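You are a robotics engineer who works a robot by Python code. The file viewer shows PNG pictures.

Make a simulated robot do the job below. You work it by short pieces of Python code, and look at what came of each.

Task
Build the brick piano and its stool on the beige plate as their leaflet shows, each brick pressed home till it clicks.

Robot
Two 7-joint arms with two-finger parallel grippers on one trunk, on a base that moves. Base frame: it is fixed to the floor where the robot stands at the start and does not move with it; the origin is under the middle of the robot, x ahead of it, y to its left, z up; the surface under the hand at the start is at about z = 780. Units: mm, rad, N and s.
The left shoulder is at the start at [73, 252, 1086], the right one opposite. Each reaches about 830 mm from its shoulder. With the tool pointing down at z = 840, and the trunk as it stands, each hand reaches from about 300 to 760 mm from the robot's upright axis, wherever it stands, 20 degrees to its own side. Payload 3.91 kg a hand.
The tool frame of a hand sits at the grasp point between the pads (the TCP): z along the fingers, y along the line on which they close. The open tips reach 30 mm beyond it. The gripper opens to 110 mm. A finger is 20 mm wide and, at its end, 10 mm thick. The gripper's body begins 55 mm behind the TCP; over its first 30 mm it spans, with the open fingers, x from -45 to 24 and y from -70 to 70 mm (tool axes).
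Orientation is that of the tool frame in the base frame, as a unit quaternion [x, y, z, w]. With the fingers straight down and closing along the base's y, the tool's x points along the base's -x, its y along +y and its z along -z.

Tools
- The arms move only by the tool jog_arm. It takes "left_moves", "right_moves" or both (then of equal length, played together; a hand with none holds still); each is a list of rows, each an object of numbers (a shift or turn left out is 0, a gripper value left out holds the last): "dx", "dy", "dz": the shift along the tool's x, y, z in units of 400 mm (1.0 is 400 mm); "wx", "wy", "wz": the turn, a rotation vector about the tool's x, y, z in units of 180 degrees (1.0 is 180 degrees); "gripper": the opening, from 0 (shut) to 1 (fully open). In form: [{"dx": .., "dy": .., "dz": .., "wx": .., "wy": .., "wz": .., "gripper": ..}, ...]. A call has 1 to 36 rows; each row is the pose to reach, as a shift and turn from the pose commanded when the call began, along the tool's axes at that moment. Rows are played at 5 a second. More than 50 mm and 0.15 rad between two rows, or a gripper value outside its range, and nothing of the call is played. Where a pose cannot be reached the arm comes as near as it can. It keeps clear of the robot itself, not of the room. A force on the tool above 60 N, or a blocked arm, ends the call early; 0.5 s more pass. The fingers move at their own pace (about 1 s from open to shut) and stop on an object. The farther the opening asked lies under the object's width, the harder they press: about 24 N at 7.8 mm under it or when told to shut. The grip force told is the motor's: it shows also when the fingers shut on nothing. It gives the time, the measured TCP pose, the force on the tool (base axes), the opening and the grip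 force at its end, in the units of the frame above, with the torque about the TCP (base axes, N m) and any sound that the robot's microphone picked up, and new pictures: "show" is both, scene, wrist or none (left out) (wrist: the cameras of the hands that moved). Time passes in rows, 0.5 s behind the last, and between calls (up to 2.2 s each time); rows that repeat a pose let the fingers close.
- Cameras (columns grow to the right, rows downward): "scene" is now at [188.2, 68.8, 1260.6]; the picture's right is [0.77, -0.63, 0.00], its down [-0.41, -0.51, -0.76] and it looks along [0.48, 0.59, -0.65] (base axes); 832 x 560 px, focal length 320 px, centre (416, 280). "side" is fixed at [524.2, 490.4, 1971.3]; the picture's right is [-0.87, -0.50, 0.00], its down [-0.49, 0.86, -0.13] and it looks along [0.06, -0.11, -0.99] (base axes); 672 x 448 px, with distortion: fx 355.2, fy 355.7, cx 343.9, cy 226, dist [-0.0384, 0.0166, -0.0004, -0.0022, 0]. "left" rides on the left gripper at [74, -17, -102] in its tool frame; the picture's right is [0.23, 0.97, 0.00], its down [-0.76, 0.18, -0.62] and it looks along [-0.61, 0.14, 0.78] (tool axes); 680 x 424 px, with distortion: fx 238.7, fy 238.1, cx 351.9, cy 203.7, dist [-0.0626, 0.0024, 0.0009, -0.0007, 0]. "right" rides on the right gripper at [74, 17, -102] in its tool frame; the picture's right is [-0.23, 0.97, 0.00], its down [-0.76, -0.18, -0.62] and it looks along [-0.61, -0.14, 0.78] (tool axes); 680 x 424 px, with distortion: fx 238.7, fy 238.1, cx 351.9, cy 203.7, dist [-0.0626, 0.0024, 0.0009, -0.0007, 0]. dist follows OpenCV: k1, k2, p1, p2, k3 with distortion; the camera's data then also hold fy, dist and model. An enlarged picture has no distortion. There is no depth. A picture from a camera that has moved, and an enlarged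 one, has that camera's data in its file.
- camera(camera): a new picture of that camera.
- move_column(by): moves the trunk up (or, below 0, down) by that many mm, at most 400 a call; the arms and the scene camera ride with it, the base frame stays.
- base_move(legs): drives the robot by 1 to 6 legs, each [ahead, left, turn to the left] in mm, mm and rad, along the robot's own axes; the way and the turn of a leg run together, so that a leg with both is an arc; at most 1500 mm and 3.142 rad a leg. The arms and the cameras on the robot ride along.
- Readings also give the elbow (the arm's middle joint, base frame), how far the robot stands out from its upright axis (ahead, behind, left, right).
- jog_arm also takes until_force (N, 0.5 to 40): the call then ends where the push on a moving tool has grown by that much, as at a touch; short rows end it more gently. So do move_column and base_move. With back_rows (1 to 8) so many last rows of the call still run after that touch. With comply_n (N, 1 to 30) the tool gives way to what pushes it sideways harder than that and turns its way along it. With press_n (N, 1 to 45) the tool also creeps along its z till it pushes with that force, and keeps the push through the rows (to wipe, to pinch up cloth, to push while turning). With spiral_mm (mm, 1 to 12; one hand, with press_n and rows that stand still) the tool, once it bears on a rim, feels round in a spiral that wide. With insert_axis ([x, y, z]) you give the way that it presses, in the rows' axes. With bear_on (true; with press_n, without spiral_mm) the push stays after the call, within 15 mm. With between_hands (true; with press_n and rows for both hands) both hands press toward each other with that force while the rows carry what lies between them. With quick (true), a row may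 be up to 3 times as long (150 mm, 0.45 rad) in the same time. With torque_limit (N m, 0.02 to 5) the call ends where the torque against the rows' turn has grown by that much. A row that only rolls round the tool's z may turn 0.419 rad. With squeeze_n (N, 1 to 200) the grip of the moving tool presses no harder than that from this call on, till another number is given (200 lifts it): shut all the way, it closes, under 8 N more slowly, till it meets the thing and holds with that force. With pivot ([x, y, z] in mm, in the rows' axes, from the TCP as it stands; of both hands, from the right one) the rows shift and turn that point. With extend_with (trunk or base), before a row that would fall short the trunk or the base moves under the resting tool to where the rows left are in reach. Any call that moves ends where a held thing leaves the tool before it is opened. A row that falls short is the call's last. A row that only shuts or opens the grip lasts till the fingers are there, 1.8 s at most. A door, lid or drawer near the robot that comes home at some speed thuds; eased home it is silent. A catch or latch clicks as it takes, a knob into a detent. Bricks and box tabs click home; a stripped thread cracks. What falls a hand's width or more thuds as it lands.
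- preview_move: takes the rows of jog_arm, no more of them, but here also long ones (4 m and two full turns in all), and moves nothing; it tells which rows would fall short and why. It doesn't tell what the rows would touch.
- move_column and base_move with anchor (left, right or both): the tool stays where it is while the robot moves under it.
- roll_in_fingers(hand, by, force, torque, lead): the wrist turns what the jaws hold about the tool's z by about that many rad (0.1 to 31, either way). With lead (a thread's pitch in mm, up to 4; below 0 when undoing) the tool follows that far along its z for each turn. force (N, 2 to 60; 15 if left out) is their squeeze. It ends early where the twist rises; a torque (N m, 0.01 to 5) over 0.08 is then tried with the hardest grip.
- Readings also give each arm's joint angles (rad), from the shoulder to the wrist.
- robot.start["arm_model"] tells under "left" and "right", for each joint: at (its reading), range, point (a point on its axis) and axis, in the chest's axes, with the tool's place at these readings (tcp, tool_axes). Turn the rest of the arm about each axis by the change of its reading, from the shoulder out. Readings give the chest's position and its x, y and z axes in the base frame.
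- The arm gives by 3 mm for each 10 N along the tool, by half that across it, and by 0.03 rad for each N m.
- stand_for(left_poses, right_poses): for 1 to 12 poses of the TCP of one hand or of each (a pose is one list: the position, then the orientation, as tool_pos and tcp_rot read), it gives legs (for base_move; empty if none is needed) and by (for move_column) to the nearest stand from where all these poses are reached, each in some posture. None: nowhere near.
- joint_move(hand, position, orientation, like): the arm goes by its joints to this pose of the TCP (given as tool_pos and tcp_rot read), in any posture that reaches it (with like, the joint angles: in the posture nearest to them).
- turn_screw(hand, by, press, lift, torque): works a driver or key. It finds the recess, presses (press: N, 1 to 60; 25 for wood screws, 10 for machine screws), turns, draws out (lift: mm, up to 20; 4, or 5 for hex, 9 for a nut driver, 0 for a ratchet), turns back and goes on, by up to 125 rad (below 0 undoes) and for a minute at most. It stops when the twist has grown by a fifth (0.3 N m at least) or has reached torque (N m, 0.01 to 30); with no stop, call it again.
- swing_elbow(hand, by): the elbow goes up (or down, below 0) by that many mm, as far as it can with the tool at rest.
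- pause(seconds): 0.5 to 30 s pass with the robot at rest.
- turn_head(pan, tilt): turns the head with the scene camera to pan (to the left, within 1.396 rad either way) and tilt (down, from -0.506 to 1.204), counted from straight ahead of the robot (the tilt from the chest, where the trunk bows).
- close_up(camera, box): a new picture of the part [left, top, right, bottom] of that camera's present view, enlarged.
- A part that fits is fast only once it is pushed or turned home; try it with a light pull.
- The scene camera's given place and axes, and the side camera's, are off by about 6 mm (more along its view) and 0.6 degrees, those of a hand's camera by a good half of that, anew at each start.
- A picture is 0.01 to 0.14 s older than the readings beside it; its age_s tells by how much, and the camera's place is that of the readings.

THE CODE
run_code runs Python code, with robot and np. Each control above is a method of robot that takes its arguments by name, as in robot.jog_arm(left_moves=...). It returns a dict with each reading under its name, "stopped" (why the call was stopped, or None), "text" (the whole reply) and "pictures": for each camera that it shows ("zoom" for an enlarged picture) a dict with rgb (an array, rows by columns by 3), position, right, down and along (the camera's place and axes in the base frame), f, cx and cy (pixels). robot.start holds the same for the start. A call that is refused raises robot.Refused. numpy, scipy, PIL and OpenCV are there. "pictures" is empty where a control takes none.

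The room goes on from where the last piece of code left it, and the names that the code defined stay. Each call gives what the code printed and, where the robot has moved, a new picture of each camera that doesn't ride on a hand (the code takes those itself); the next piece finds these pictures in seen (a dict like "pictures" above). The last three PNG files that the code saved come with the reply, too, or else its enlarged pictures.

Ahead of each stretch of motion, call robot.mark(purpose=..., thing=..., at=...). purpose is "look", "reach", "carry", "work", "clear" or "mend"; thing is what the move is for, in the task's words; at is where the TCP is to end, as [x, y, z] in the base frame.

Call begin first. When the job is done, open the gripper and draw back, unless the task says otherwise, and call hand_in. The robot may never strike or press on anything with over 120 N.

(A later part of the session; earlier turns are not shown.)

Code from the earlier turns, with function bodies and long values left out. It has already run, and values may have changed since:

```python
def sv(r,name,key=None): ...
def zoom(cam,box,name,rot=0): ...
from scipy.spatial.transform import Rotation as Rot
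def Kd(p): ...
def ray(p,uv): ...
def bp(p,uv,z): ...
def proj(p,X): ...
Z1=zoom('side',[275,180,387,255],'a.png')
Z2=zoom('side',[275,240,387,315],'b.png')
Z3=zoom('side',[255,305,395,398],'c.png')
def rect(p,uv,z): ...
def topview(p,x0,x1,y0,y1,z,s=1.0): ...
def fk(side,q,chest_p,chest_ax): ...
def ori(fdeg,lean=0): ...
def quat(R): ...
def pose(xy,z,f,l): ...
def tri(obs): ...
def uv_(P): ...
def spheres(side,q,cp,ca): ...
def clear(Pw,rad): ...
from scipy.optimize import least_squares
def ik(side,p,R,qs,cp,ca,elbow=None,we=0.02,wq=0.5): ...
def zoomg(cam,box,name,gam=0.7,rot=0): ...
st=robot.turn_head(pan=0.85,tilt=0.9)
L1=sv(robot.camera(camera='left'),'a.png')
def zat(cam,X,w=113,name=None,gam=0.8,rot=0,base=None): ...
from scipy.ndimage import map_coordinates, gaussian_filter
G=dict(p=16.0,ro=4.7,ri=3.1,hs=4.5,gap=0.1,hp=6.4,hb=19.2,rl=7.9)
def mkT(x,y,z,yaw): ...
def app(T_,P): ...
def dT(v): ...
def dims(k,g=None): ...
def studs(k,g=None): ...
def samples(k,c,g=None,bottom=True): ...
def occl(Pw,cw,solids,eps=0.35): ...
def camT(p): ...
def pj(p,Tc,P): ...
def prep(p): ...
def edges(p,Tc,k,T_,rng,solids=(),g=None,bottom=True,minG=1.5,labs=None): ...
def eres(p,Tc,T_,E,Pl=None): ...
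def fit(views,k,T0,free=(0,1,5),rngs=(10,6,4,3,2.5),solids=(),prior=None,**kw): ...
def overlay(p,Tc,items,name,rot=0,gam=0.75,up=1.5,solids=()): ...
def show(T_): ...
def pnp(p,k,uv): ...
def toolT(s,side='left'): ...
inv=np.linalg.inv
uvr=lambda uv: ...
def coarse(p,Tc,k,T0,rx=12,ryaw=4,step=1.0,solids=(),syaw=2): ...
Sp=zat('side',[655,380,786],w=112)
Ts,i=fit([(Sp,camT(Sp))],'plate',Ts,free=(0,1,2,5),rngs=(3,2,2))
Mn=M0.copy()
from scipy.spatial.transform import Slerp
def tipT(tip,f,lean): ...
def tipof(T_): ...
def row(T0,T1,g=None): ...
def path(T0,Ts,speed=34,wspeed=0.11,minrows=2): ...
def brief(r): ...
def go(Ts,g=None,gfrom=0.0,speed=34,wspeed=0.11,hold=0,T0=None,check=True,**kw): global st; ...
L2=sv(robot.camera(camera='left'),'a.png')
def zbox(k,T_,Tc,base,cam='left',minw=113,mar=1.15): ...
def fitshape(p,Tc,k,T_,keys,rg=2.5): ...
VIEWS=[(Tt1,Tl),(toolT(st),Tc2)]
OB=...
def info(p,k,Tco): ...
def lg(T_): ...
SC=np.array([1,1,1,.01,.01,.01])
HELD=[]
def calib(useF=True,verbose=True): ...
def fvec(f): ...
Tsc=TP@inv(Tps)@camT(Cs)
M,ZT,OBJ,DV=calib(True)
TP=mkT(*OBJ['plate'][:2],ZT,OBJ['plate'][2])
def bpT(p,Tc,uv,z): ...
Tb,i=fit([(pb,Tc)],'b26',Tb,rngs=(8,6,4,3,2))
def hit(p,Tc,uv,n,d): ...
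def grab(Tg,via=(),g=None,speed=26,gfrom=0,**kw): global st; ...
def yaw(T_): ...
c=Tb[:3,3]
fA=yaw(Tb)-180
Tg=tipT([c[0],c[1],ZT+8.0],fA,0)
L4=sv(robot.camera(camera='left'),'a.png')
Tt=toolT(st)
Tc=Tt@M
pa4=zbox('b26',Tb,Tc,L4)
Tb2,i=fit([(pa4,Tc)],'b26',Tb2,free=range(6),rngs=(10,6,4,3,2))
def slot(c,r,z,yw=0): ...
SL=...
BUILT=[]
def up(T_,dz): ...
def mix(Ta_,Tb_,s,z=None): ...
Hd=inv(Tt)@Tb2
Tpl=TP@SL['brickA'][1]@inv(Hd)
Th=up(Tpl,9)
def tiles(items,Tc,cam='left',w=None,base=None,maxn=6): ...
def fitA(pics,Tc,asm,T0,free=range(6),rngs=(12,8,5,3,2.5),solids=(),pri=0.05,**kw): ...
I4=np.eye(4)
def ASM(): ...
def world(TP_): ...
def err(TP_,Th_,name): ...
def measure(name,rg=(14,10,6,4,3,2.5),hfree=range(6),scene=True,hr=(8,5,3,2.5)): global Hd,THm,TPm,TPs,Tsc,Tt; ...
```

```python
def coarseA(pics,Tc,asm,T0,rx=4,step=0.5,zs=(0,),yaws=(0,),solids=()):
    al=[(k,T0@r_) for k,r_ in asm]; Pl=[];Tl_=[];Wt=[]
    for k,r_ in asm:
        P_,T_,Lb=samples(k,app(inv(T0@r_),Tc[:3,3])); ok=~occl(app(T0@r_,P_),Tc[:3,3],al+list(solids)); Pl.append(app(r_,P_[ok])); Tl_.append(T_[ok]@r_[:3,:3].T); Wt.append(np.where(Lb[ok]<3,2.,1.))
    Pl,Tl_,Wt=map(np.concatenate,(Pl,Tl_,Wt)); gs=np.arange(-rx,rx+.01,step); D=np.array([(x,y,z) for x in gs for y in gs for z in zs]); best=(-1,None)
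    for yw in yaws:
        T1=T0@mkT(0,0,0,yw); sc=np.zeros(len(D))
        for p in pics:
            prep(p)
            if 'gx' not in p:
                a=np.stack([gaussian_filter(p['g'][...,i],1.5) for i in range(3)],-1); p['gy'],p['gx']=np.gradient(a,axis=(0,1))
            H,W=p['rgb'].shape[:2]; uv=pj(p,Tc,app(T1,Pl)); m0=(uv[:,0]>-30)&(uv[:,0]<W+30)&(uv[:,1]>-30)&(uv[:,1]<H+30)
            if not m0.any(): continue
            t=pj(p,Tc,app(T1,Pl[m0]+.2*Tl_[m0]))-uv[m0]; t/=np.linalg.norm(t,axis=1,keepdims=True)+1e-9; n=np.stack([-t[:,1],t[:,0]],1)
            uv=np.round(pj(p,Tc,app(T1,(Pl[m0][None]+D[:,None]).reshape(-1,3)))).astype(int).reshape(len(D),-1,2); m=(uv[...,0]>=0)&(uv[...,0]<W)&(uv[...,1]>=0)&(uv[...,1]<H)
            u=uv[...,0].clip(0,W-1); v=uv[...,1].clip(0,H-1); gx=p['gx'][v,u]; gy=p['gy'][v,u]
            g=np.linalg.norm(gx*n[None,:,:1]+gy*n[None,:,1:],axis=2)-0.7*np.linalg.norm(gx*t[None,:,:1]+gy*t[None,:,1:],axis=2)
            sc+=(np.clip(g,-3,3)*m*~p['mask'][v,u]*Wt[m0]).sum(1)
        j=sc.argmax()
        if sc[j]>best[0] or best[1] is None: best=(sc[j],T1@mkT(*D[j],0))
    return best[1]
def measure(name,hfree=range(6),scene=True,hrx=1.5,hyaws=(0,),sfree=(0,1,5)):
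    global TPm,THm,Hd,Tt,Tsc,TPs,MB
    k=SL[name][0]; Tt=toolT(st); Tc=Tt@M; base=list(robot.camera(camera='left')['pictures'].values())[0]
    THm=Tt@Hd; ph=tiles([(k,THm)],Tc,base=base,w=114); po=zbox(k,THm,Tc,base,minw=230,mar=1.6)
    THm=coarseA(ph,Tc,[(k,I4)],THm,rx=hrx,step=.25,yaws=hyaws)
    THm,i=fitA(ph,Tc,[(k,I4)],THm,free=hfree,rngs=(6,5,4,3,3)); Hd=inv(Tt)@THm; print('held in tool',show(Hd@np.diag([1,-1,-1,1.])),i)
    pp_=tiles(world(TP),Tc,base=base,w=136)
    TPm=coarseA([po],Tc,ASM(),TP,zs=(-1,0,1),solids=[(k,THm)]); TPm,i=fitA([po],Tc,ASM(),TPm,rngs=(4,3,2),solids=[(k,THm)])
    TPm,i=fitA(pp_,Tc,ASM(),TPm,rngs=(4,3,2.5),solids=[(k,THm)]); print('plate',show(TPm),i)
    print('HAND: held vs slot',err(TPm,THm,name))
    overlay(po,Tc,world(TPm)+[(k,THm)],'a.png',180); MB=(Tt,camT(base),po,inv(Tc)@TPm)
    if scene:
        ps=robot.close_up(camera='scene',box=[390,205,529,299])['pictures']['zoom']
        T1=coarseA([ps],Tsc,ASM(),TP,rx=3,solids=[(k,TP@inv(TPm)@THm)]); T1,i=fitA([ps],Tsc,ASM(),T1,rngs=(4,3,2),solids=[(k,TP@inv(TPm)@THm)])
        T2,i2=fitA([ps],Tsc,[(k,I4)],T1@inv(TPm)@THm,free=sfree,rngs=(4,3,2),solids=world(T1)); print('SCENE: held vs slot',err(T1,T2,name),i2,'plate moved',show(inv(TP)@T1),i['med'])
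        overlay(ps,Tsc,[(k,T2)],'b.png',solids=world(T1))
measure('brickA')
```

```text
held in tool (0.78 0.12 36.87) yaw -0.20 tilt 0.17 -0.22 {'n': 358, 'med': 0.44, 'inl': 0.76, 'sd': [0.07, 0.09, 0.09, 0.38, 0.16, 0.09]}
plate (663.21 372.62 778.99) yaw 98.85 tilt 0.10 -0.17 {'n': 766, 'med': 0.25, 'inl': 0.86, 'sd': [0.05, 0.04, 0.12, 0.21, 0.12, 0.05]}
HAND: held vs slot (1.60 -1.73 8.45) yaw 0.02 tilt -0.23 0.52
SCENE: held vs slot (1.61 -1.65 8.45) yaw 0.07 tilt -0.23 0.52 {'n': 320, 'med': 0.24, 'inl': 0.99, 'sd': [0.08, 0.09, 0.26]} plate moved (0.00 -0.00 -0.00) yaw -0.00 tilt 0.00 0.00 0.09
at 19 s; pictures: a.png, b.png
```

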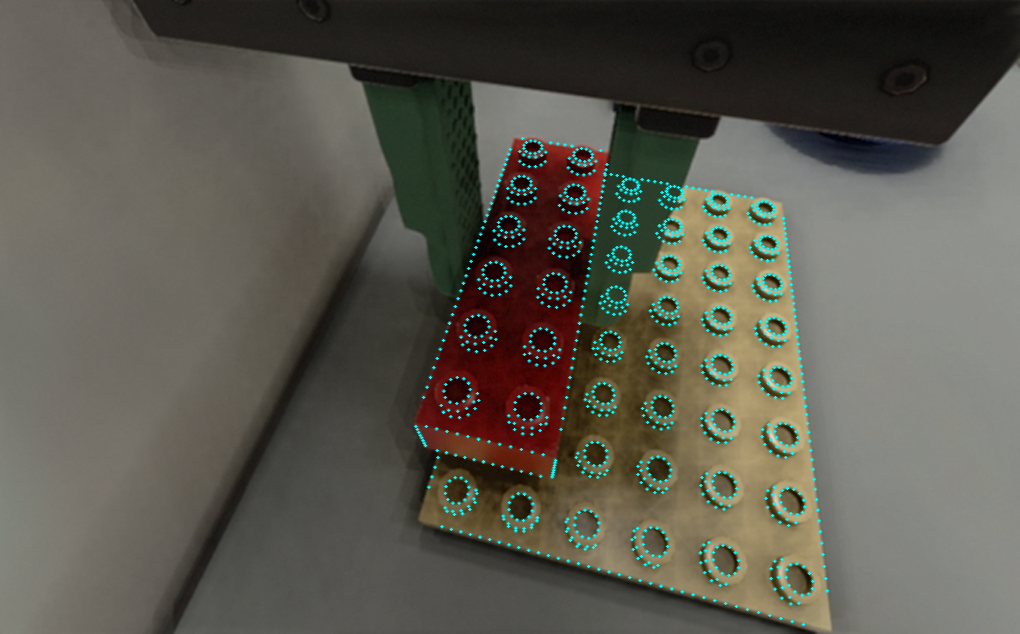

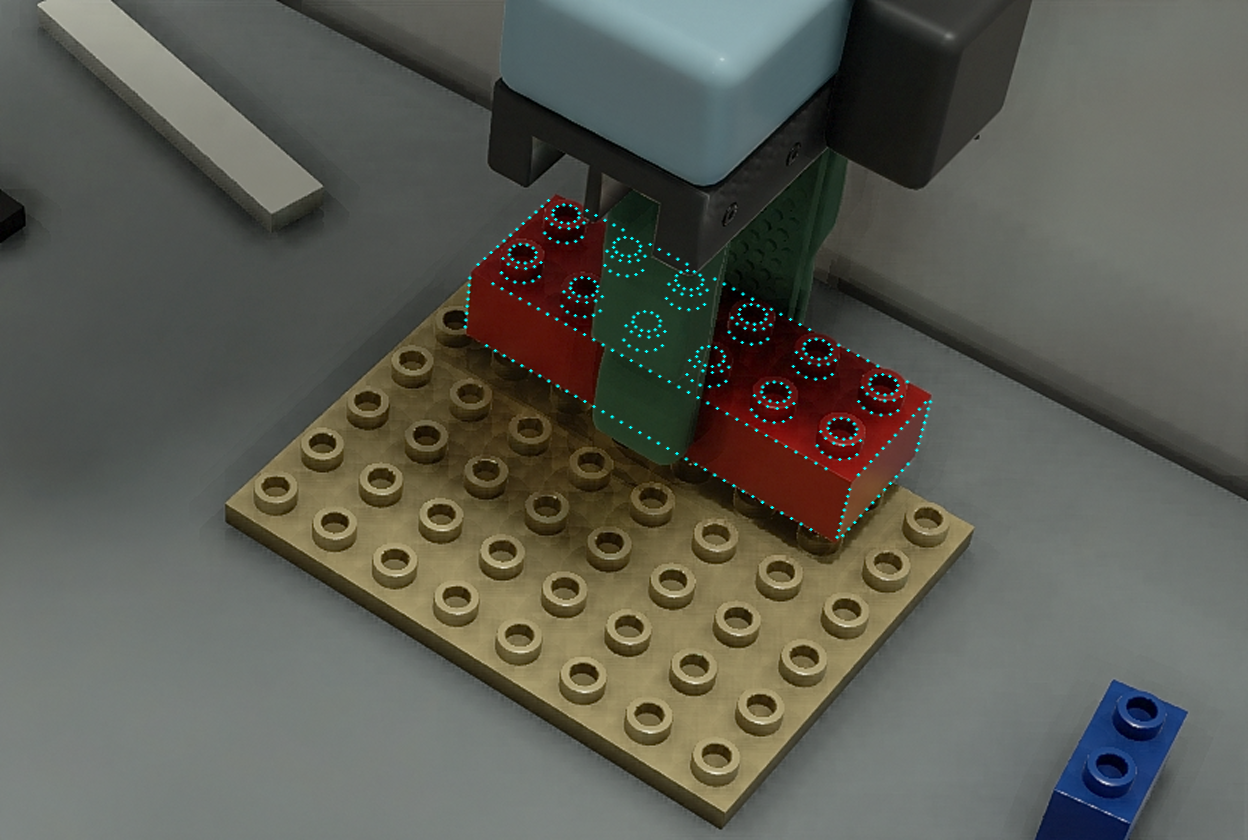

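```python
def addview():
    Tt_,Tr,po,Tco=MB; VIEWS.append((Tt_,Tr)); OB.append((len(VIEWS)-1,'plate','plate',po,Tco))
addview()
def seat(name,zs,**kw):
    global st,Tseat
    Tseat=TPm@SL[name][1]@inv(Hd); T0=Tt
    st=robot.jog_arm(left_moves=[row(T0,up(Tseat,z)) for z in zs],**kw); brief(st)
    print('tool vs seat',show(inv(TPm@SL[name][1])@toolT(st)@Hd))
robot.mark(purpose='work',thing='red 2x6 brick',at=(TPm@SL['brickA'][1]@inv(Hd))[:3,3].tolist())
seat('brickA',[6,5,3,1,-1,-3,-5,-7],until_force=22,squeeze_n=22)
print(st['text'])
```

```text
t 20.6 tip [694.3 376.8 795. ] f -81.4 lean 0.4 F [-3.9, 4.3, 18.6] M [0.09, 0.14, -0.03] w 30.6 23.4 elbow [ 551.  451. 1156.] q [-0.654, 2.389, 0.796, 1.662, 1.827, -1.052, -0.689] stop: None {"left joints allow a turn about the tool's z of": [2.269, -3.665]}
tool vs seat (0.07 0.44 2.66) yaw -0.06 tilt -0.32 -0.47
time_s: 20.6
left_tool_pos: [694.1, 376.7, 825.0]
left_tcp_rot: [0.652, 0.758, 0.003, 0.002]
left_contact_force: [-3.9, 4.3, 18.6]
left_torque: [0.09, 0.14, -0.03]
left_width: 30.6
left_grasp_force: 23.4
left_joint angles: [-0.654, 2.389, 0.796, 1.662, 1.827, -1.052, -0.689]
left_elbow: [471.2, 533.8, 1156.5]
right_tool_pos: [582.4, 2.4, 1175.5]
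right_tcp_rot: [-0.003, 0.991, 0.002, 0.131]
right_contact_force: [-0.7, 0.5, 0.0]
right_torque: [0.0, -0.02, -0.01]
right_width: 110.2
right_grasp_force: 0.1
right_joint angles: [2.564, 0.386, -1.23, 1.775, 1.847, -1.927, 1.47]
right_elbow: [510.1, -279.6, 1232.4]
left joints allow a turn about the tool's z of: [2.269, -3.665]
trunk travel left (down, up): [-350.0, 165.0]
robot x, y, heading: [151.1, 70.6, 0.003]
stands out: [600.0, 308.0, 545.0, 419.0]
chest position: [207.3, 70.9, 1093.2]
chest axes: [[0.8587, 0.0019, -0.5126], [-0.0019, 1.0, 0.0004], [0.5126, 0.0006, 0.8587]]
head pan, tilt: [0.85, 0.902]
at 21 s; pictures: scene, side
```

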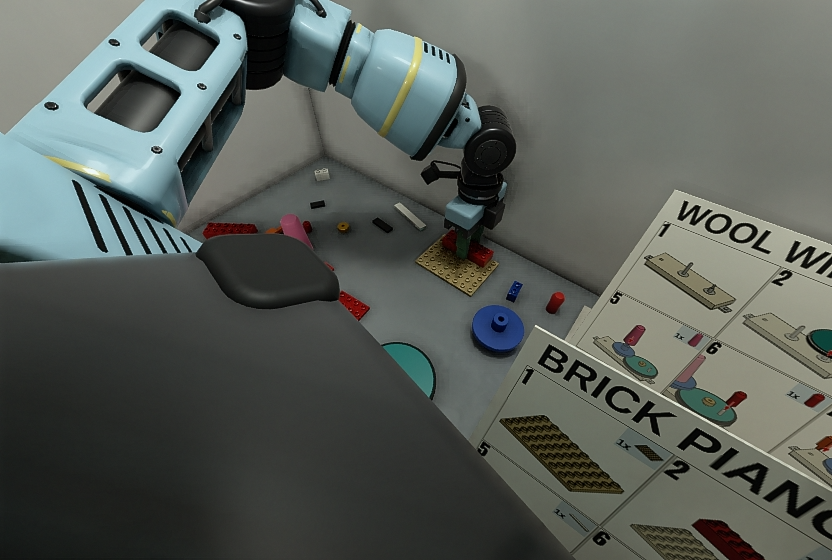

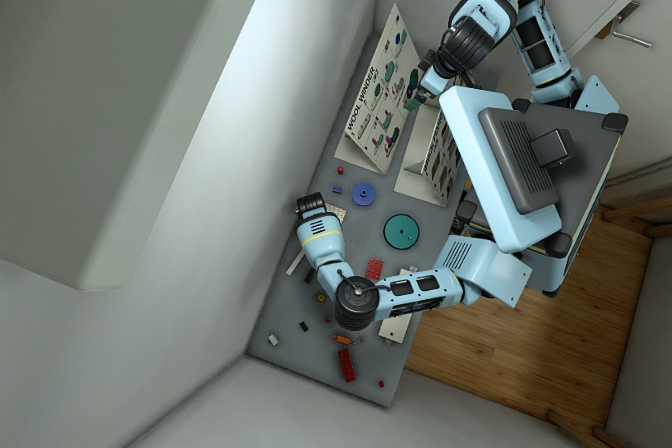

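```python
measure('brickA',sfree=(0,1,2,5))
```

```text
held in tool (0.79 0.11 36.83) yaw -0.18 tilt 0.13 -0.21 {'n': 361, 'med': 0.45, 'inl': 0.8, 'sd': [0.07, 0.09, 0.09, 0.4, 0.16, 0.1]}
plate (662.88 372.61 778.46) yaw 98.78 tilt 0.02 -0.15 {'n': 758, 'med': 0.3, 'inl': 0.85, 'sd': [0.05, 0.04, 0.12, 0.23, 0.12, 0.05]}
HAND: held vs slot (0.09 0.12 3.22) yaw -0.00 tilt -0.20 -0.47
SCENE: held vs slot (0.23 -0.41 2.55) yaw 0.07 tilt -0.20 -0.47 {'n': 309, 'med': 0.23, 'inl': 0.99, 'sd': [0.35, 0.74, 0.85, 0.26]} plate moved (-0.00 -0.68 0.57) yaw -0.00 tilt -0.02 0.10 0.1
at 21 s; pictures: a.png, b.png
```

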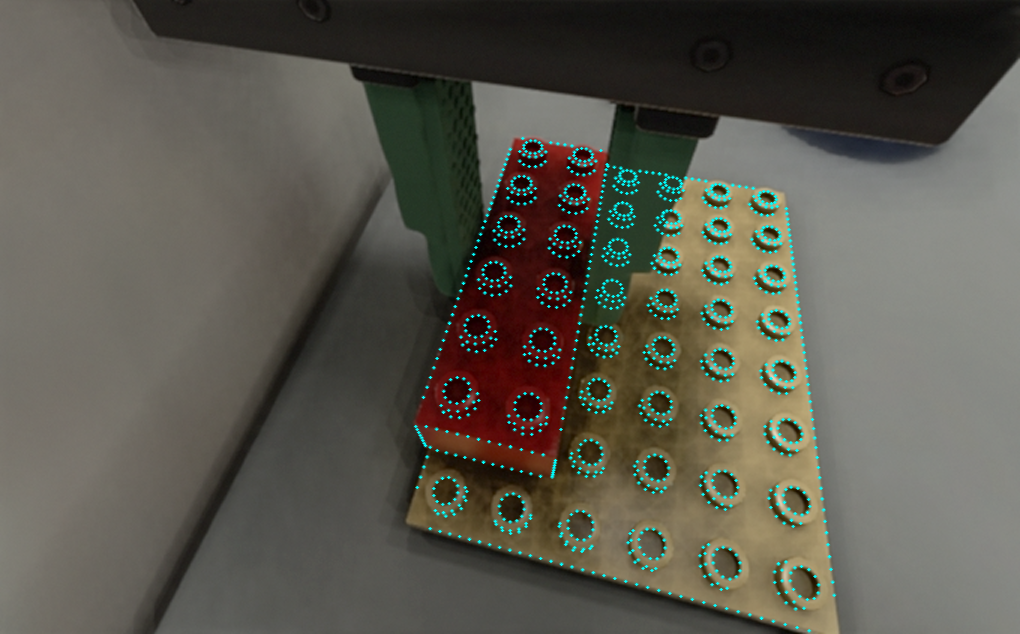

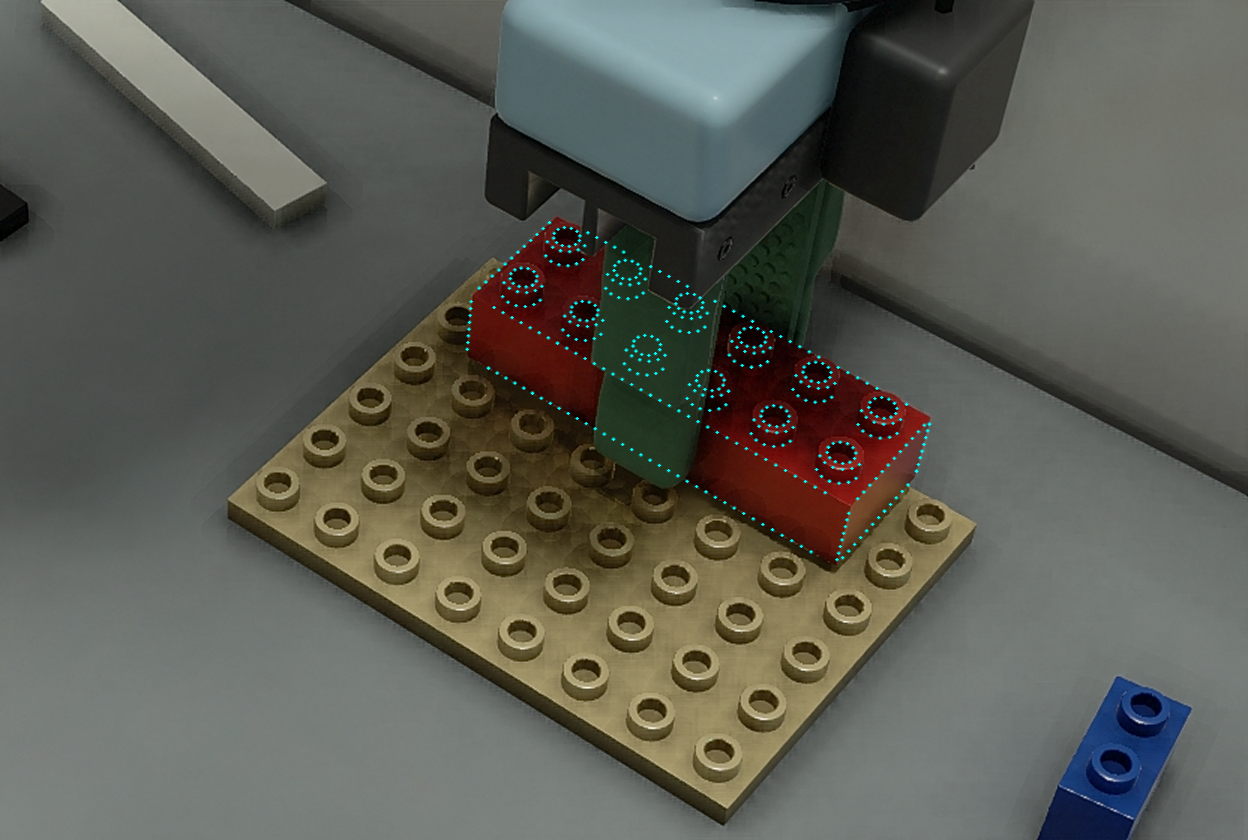

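```python
def wrow(d,g=None,T0=None):
    T0=toolT(st) if T0 is None else T0; T1=T0.copy(); T1[:3,3]+=d; return row(T0,T1,g)
st=robot.jog_arm(left_moves=[wrow(np.array([-0.11,0.12,-1])*z) for z in (2,4,6,8,10)],until_force=20); brief(st)
print('tool vs seat',show(inv(TPm@SL['brickA'][1])@toolT(st)@Hd))
measure('brickA',scene=False)
```

```text
t 21.8 tip [693.4 376.2 791.1] f -81.4 lean 0.6 F [-2.8, 2.7, 31.4] M [0.07, 0.14, 0.04] w 30.6 23.1 elbow [ 557.  454. 1157.] q [-0.661, 2.388, 0.794, 1.662, 1.819, -1.042, -0.684] stop: None {"left joints allow a turn about the tool's z of": [2.269, -3.665], 'heard': 'click'}
tool vs seat (-0.31 1.04 -0.67) yaw -0.00 tilt -0.10 -0.71
held in tool (0.82 0.02 36.59) yaw -0.08 tilt 0.13 0.28 {'n': 358, 'med': 0.41, 'inl': 0.79, 'sd': [0.07, 0.09, 0.09, 0.41, 0.16, 0.09]}
plate (661.90 372.14 777.81) yaw 98.71 tilt 0.04 -0.10 {'n': 756, 'med': 0.32, 'inl': 0.86, 'sd': [0.05, 0.04, 0.11, 0.22, 0.12, 0.05]}
HAND: held vs slot (0.08 0.10 0.25) yaw -0.03 tilt -0.11 -0.26
at 22 s; pictures: scene, side, a.png
```

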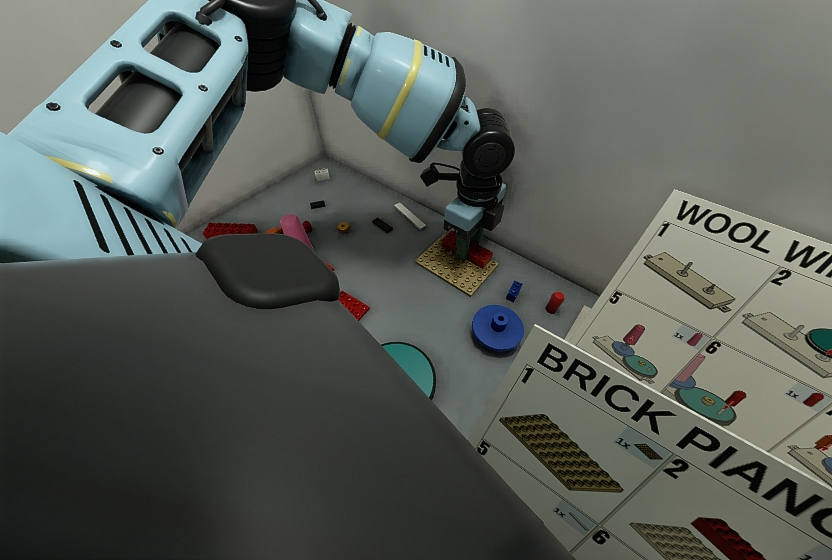

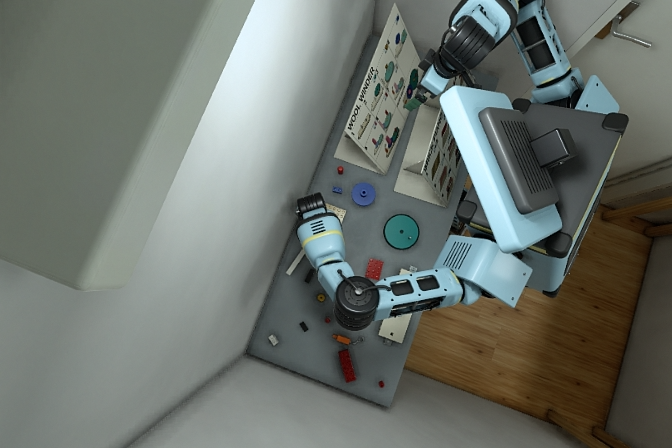

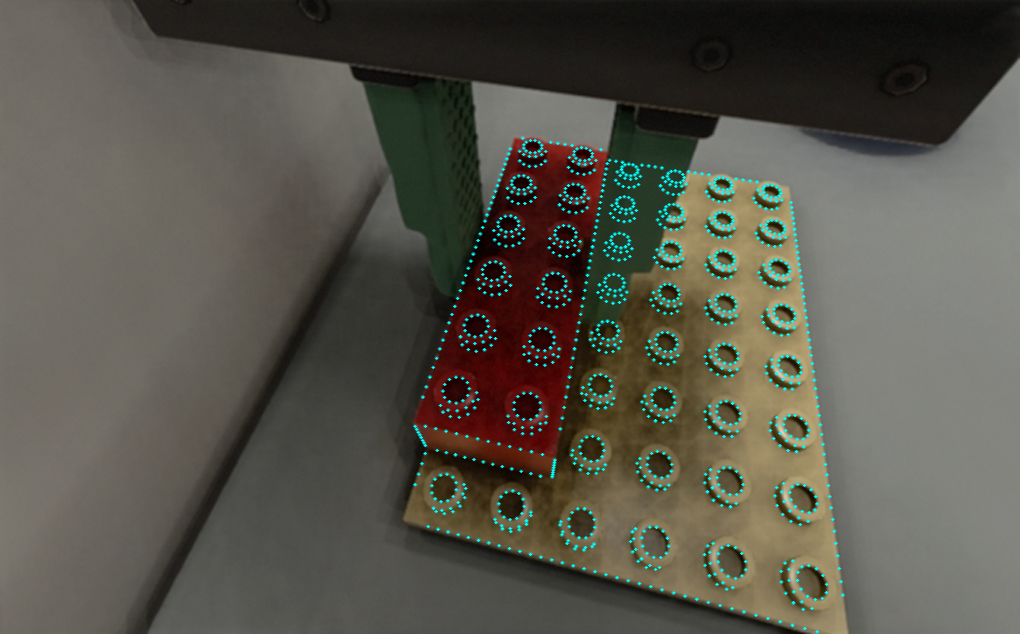

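```python
BUILT.append('brickA')
Tcmd=up(Tseat,-17); Tcmd[:3,3]+=[-1.1,1.2,0]
VIEWS.append((toolT({'left_tool_pos':[574.3,507.0,815.3],'left_tcp_rot':[0,1,0,0]}),None)); VIEWS.pop()
M,ZT,OBJ,DV=calib(True); calib(False); print(DV.round(2))
TP=mkT(*OBJ['plate'][:2],ZT,OBJ['plate'][2]); Tsd=TP@inv(Ts)@camT(Sp)
def rectT(p,Tc,uv,z):
    P_=bpT(p,Tc,uv,z); c=P_.mean(0); a=(P_[1]-P_[0]+P_[2]-P_[3])/2; b=(P_[3]-P_[0]+P_[2]-P_[1])/2
    if np.linalg.norm(a)<np.linalg.norm(b): a=b
    return mkT(c[0],c[1],ZT,(np.degrees(np.arctan2(a[1],a[0]))+180)%180)
PT={}
PT['blue']=('b12',rectT(Z1,Tsd,[(350,39),(405,50),(401,76),(346,64)],ZT+19),Z1)
PT['p34a']=('p34',rectT(Z2,Tsd,[(568,107),(648,129),(620,240),(538,218)],ZT+6),Z2)
PT['p34b']=('p34',rectT(Z2,Tsd,[(464,288),(571,327),(541,409),(433,370)],ZT+6),Z2)
PT['wt']=('t16',rectT(Z2,Tsd,[(165,53),(187,68),(89,210),(67,195)],ZT+6),Z2)
PT['k3']=('t13',rectT(Z2,Tsd,[(214,168),(238,179),(201,258),(177,246)],ZT+6),Z2)
PT['k2']=('t12',rectT(Z3,Tsd,[(212,91),(232,78),(257,116),(238,129)],ZT+6),Z3)
PT['white']=('b12',rectT(Z3,Tsd,[(66,154),(85,141),(111,180),(91,194)],ZT+19),Z3)
PT['brickB']=('b26',rectT(Z3,Tsd,[(399,226),(444,215),(483,361),(438,372)],ZT+19),Z3)
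PT['leg1']=('leg',mkT(*bpT(Z3,Tsd,(347,74),ZT+23)[:2],ZT,0),Z3); PT['leg2']=('leg',mkT(*bpT(Z3,Tsd,(607,386),ZT+23)[:2],ZT,0),Z3)
def camTrue(p): return camT(p)@inv(Mn)@M
for n,(k,T_,Z) in list(PT.items()):
    T_,i=fitA([Z],Tsd,[(k,I4)],T_,free=(0,1) if k=='leg' else (0,1,5),rngs=(3,2,2)); PT[n]=(k,T_,Z); print(n,show(T_),uv_(T_[:3,3]).round(),i)
for n,p in(('L1',L1),('L2',L2),('L4',L4)):
    items=[(k,T_) for k,T_,Z in PT.values()]
    if n=='L1': overlay(p,VIEWS[0][0]@dT(DV[0]*SC)@M,items,'a.png',up=2)
    if n=='L4': overlay(p,camTrue(p),items,'b.png',up=2)
def asp(p,Tc): q=dict(p); q.update(position=Tc[:3,3],right=Tc[:3,0],down=Tc[:3,1],along=Tc[:3,2]); return q
print('cone top',tri([(asp(Z3,Tsd),(437,57)),(asp(L2,VIEWS[1][0]@M),(563,262)),(asp(L1,VIEWS[0][0]@M),(461,99))]))
```

```text
M pos [ 78.41 -15.42 -97.26] drot deg [ 0.03 -0.07  0.27] sd [0.28 1.15 1.3  0.12 0.19 0.2  1.69 0.24 1.79] table 778.86 finger [ 9.64 29.59] chi2 25.1 39
{'brickA': array([543.39, 454.47, 124.89]), 'plate': array([662.39, 373.64,  98.56])}
M pos [ 78.37 -15.37 -97.44] drot deg [ 0.03 -0.15  0.38] sd [0.34 1.7  1.67 0.12 0.29 0.32 2.3  1.   3.  ] table 779.04 finger [10. 30.] chi2 18.8 31
{'brickA': array([543.48, 454.45, 124.77]), 'plate': array([662.3 , 373.38,  98.44])}
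[[-0.15 -0.23 -0.24  0.01 -0.09  0.17]
 [-0.08  0.19  0.11 -0.11 -0.   -0.04]
 [-0.03 -0.55 -0.33  0.11  0.02 -0.07]
 [ 0.54 -0.34  0.47  0.01  0.08  0.02]]
blue (685.57 255.88 778.86) yaw 16.60 tilt 0.00 0.00 [718. 142. 779.] {'n': 168, 'med': 0.36, 'inl': 0.84, 'sd': [0.2, 0.19, 2.31]}
p34a (447.06 428.11 778.86) yaw 104.17 tilt 0.00 0.00 [510. 350. 779.] {'n': 372, 'med': 0.39, 'inl': 0.84, 'sd': [0.14, 0.12, 0.61]}
p34b (444.87 537.24 778.86) yaw 8.70 tilt 0.00 0.00 [526. 458. 779.] {'n': 372, 'med': 0.33, 'inl': 0.94, 'sd': [0.12, 0.12, 0.54]}
wt (685.84 535.81 778.86) yaw 85.34 tilt 0.00 0.00 [763. 418. 779.] {'n': 92, 'med': 0.06, 'inl': 1.0, 'sd': [0.37, 0.14, 0.55]}
k3 (623.71 552.53 778.86) yaw 94.51 tilt 0.00 0.00 [705. 444. 779.] {'n': 55, 'med': 0.49, 'inl': 0.84, 'sd': [0.35, 0.53, 3.91]}
k2 (557.64 704.90 778.86) yaw 155.12 tilt 0.00 0.00 [664. 606. 779.] {'n': 62, 'med': 0.55, 'inl': 0.63, 'sd': [0.45, 0.39, 4.07]}
white (622.44 787.62 778.86) yaw 155.63 tilt 0.00 0.00 [742. 677. 779.] {'n': 168, 'med': 0.17, 'inl': 0.88, 'sd': [0.19, 0.18, 2.03]}
brickB (374.64 741.49 778.86) yaw 135.13 tilt 0.00 0.00 [490. 671. 779.] {'n': 412, 'med': 0.29, 'inl': 0.89, 'sd': [0.16, 0.12, 0.41]}
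leg1 (500.32 647.86 778.86) yaw 0.00 tilt 0.00 0.00 [598. 558. 779.] {'n': 132, 'med': 0.26, 'inl': 0.95, 'sd': [0.23, 0.24]}
leg2 (249.89 738.17 778.86) yaw 0.00 tilt 0.00 0.00 [366. 688. 779.] {'n': 132, 'med': 0.36, 'inl': 0.86, 'sd': [0.25, 0.28]}
cone top [457.412  601.6991 860.4538]
at 22 s; pictures: a.png, b.png
```

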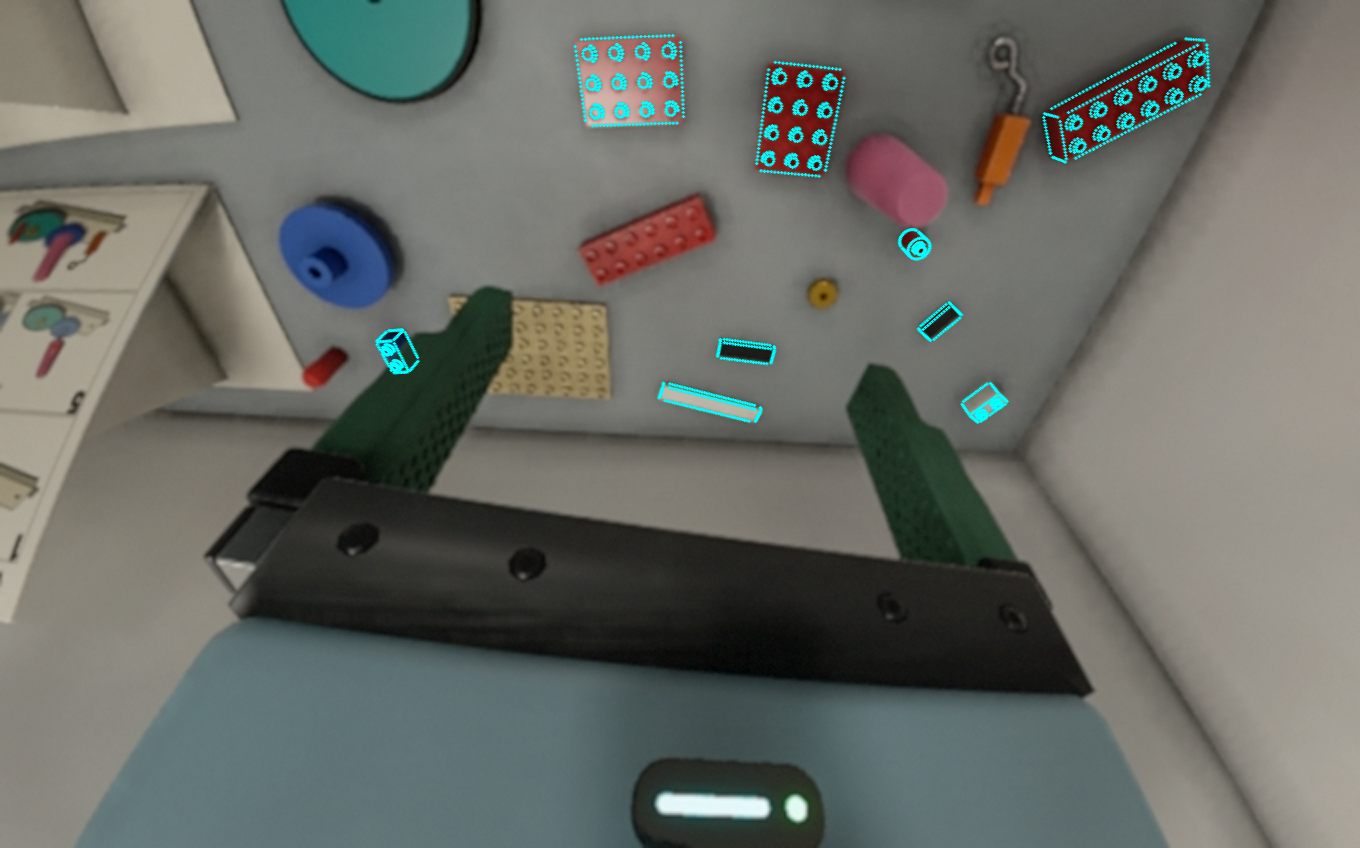

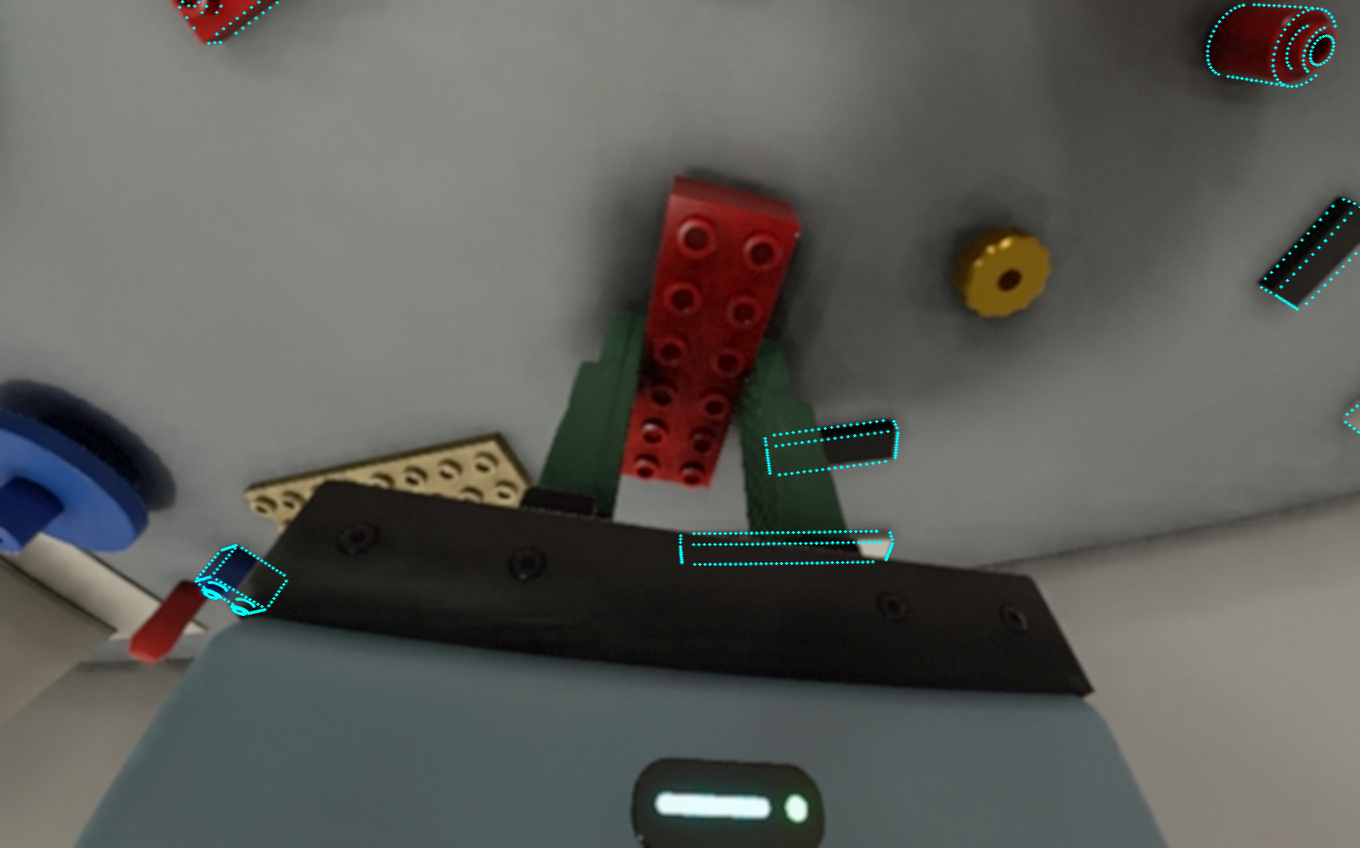

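```python
def release(Tcmd,Tfree,g,lift=26,extra=None):
    global st
    n=max(int(np.ceil(np.linalg.norm(Tcmd[:3,3]-Tfree[:3,3])/10)),1)
    rows=[row(Tcmd,mix(Tcmd,Tfree,(i+1)/n)) for i in range(n)]+[row(Tcmd,Tfree,g)]
    Te=up(Tfree,lift) if extra is None else extra
    rows+=[row(Tcmd,up(Tfree,lift*0.4),g),row(Tcmd,Te,g)]
    robot.mark(purpose='clear',thing=THING,at=Te[:3,3].tolist())
    st=robot.jog_arm(left_moves=rows); brief(st)
THING='red 2x6 brick'
release(Tcmd,up(Tseat,-0.5),42,lift=28)
THING='round red leg brick'
c=PT['leg1'][1][:3,3]; fP=yaw(TP)-90
Tg=tipT([c[0],c[1],ZT+7.5],fP,0); T0=toolT(st)
robot.mark(purpose='reach',thing=THING,at=Tg[:3,3].tolist())
grab(Tg,via=[mix(T0,Tg,0.2,835),mix(T0,Tg,0.93,830),up(Tg,20)],g=36,speed=36,squeeze_n=12)
L6=sv(robot.camera(camera='left'),'a.png')
def inhand(k,Tguess,free=range(6),rx=3,yaws=(0,),name='b.png'):
    global Hd,Tt
    Tt=toolT(st); Tc=Tt@M; base=list(robot.camera(camera='left')['pictures'].values())[0]; ph=tiles([(k,Tguess)],Tc,base=base,w=114)
    T_=coarseA(ph,Tc,[(k,I4)],Tguess,rx=rx,step=.25,yaws=yaws); T_,i=fitA(ph,Tc,[(k,I4)],T_,free=free,rngs=(6,5,4,3,3)); Hd=inv(Tt)@T_
    print('part',show(T_),i,'\n in tool',show(Hd@np.diag([1,-1,-1,1.]))); overlay(zbox(k,T_,Tc,base),Tc,[(k,T_)],name,180); return T_
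inhand('leg',mkT(c[0],c[1],ZT,yaw(TP)),free=(0,1,2));
```

```text
t 23.5 tip [693.5 378.4 821.1] f -81.4 lean 0.0 F [0.9, 0.6, 0.4] M [0.04, 0.01, -0.02] w 41.6 0.1 elbow [ 545.  458. 1172.] q [-0.597, 2.372, 0.805, 1.681, 1.861, -1.107, -0.7] stop: None {"left joints allow a turn about the tool's z of": [2.269, -3.84]}
t 28.5 tip [499.1 646.  784.1] f 8.5 lean 0.1 F [0.0, 0.2, -1.2] M [0.04, 0.02, 0.0] w 15.5 7.5 elbow [ 293.  609. 1008.] q [-0.185, 1.276, 0.688, 1.866, 1.342, -1.578, 0.248] stop: None {"left joints allow a turn about the tool's z of": [3.142, -2.967]}
part (500.93 646.38 777.15) yaw 98.56 tilt 0.00 0.00 {'n': 110, 'med': 0.52, 'inl': 0.72, 'sd': [0.11, 0.39, 0.64]} 
 in tool (-1.87 0.13 36.95) yaw 89.93 tilt -0.11 0.01
at 29 s; pictures: scene, side, a.png, b.png
```

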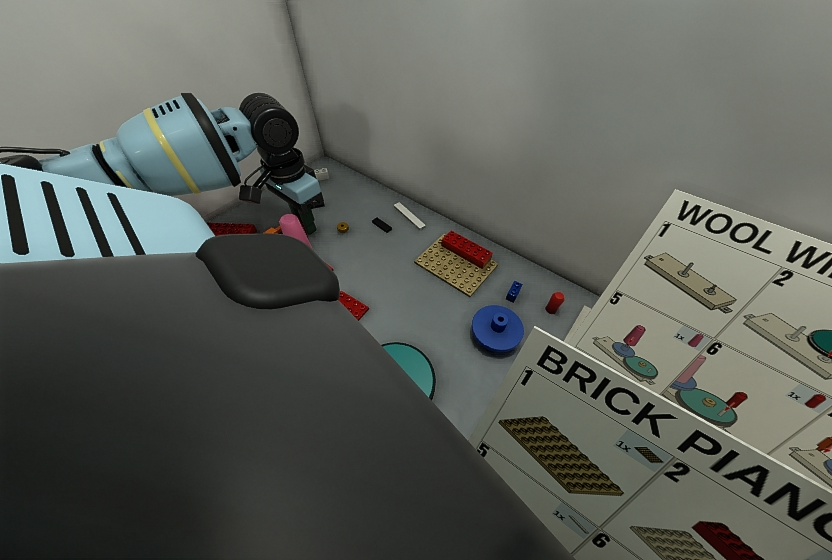

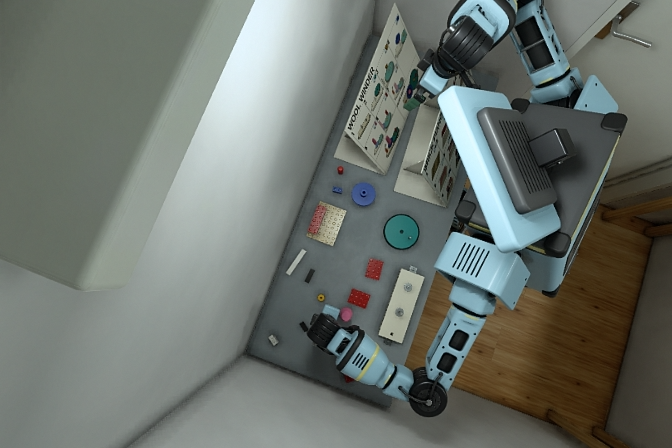

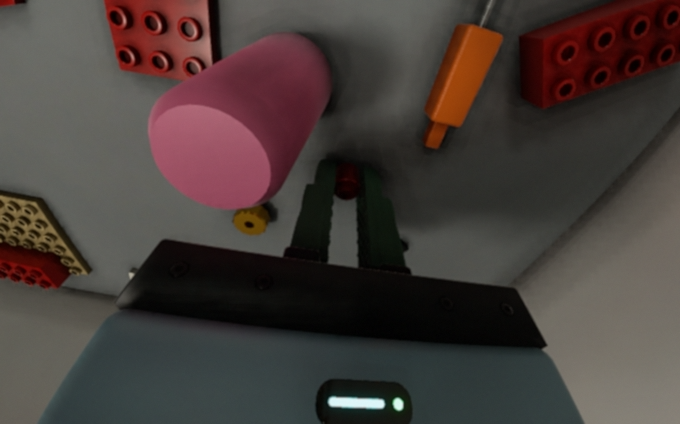

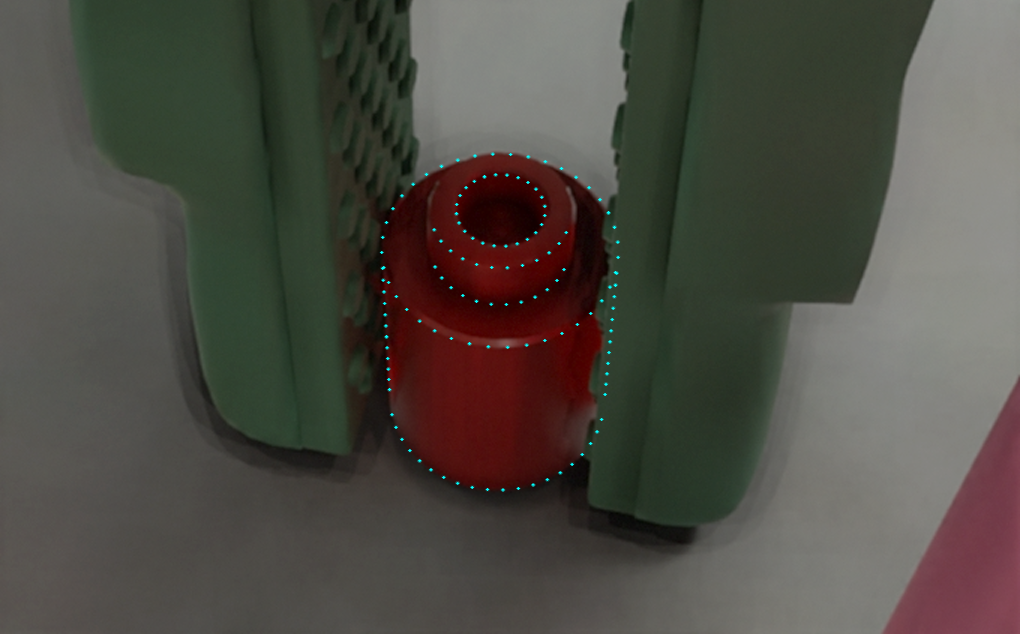

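```python
G['rl']=7.78
inhand('leg',mkT(500.5,646.3,ZT,yaw(TP)),free=(0,1),rx=1.5); 
def carry(name,zc,dz=9,speed=36,lift=20,**kw):
    T0=toolT(st); Tpl=TP@SL[name][1]@inv(Hd); Th=up(Tpl,dz)
    robot.mark(purpose='carry',thing=THING,at=Tpl[:3,3].tolist())
    go([up(T0,lift),mix(T0,Th,0.15,zc),mix(T0,Th,0.92,zc),Th],speed=speed,**kw)
carry('legR',828,squeeze_n=18)
measure('legR',hfree=(0,1),sfree=(0,1))
```

```text
part (499.83 645.97 778.86) yaw 98.56 tilt 0.00 0.00 {'n': 105, 'med': 0.7, 'inl': 0.69, 'sd': [0.06, 0.06]} 
 in tool (-0.73 -0.11 35.24) yaw 89.93 tilt -0.11 0.01
t 31.8 tip [662.  333.2 800.1] f 8.6 lean 0.3 F [0.6, 0.5, 0.0] M [-0.01, 0.03, 0.02] w 14.7 16.3 elbow [ 554.  444. 1173.] q [-0.614, 2.419, 0.792, 1.822, 1.785, -1.03, 1.065] stop: None {"left joints allow a turn about the tool's z of": [4.014, -1.92]}
held in tool (-0.85 -0.10 35.24) yaw 89.93 tilt -0.11 0.01 {'n': 110, 'med': 0.46, 'inl': 0.79, 'sd': [0.05, 0.05]}
plate (662.83 374.11 777.53) yaw 98.59 tilt 0.00 -0.06 {'n': 1054, 'med': 0.33, 'inl': 0.86, 'sd': [0.05, 0.05, 0.08, 0.14, 0.12, 0.07]}
HAND: held vs slot (-0.47 -1.98 10.94) yaw 0.09 tilt 0.36 -0.15
SCENE: held vs slot (-0.54 -2.14 10.94) yaw 0.09 tilt 0.36 -0.15 {'n': 74, 'med': 0.31, 'inl': 0.88, 'sd': [0.26, 0.16]} plate moved (1.51 0.12 -0.65) yaw 0.27 tilt 0.01 -0.01 0.14
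at 32 s; pictures: scene, side, a.png, b.png
```

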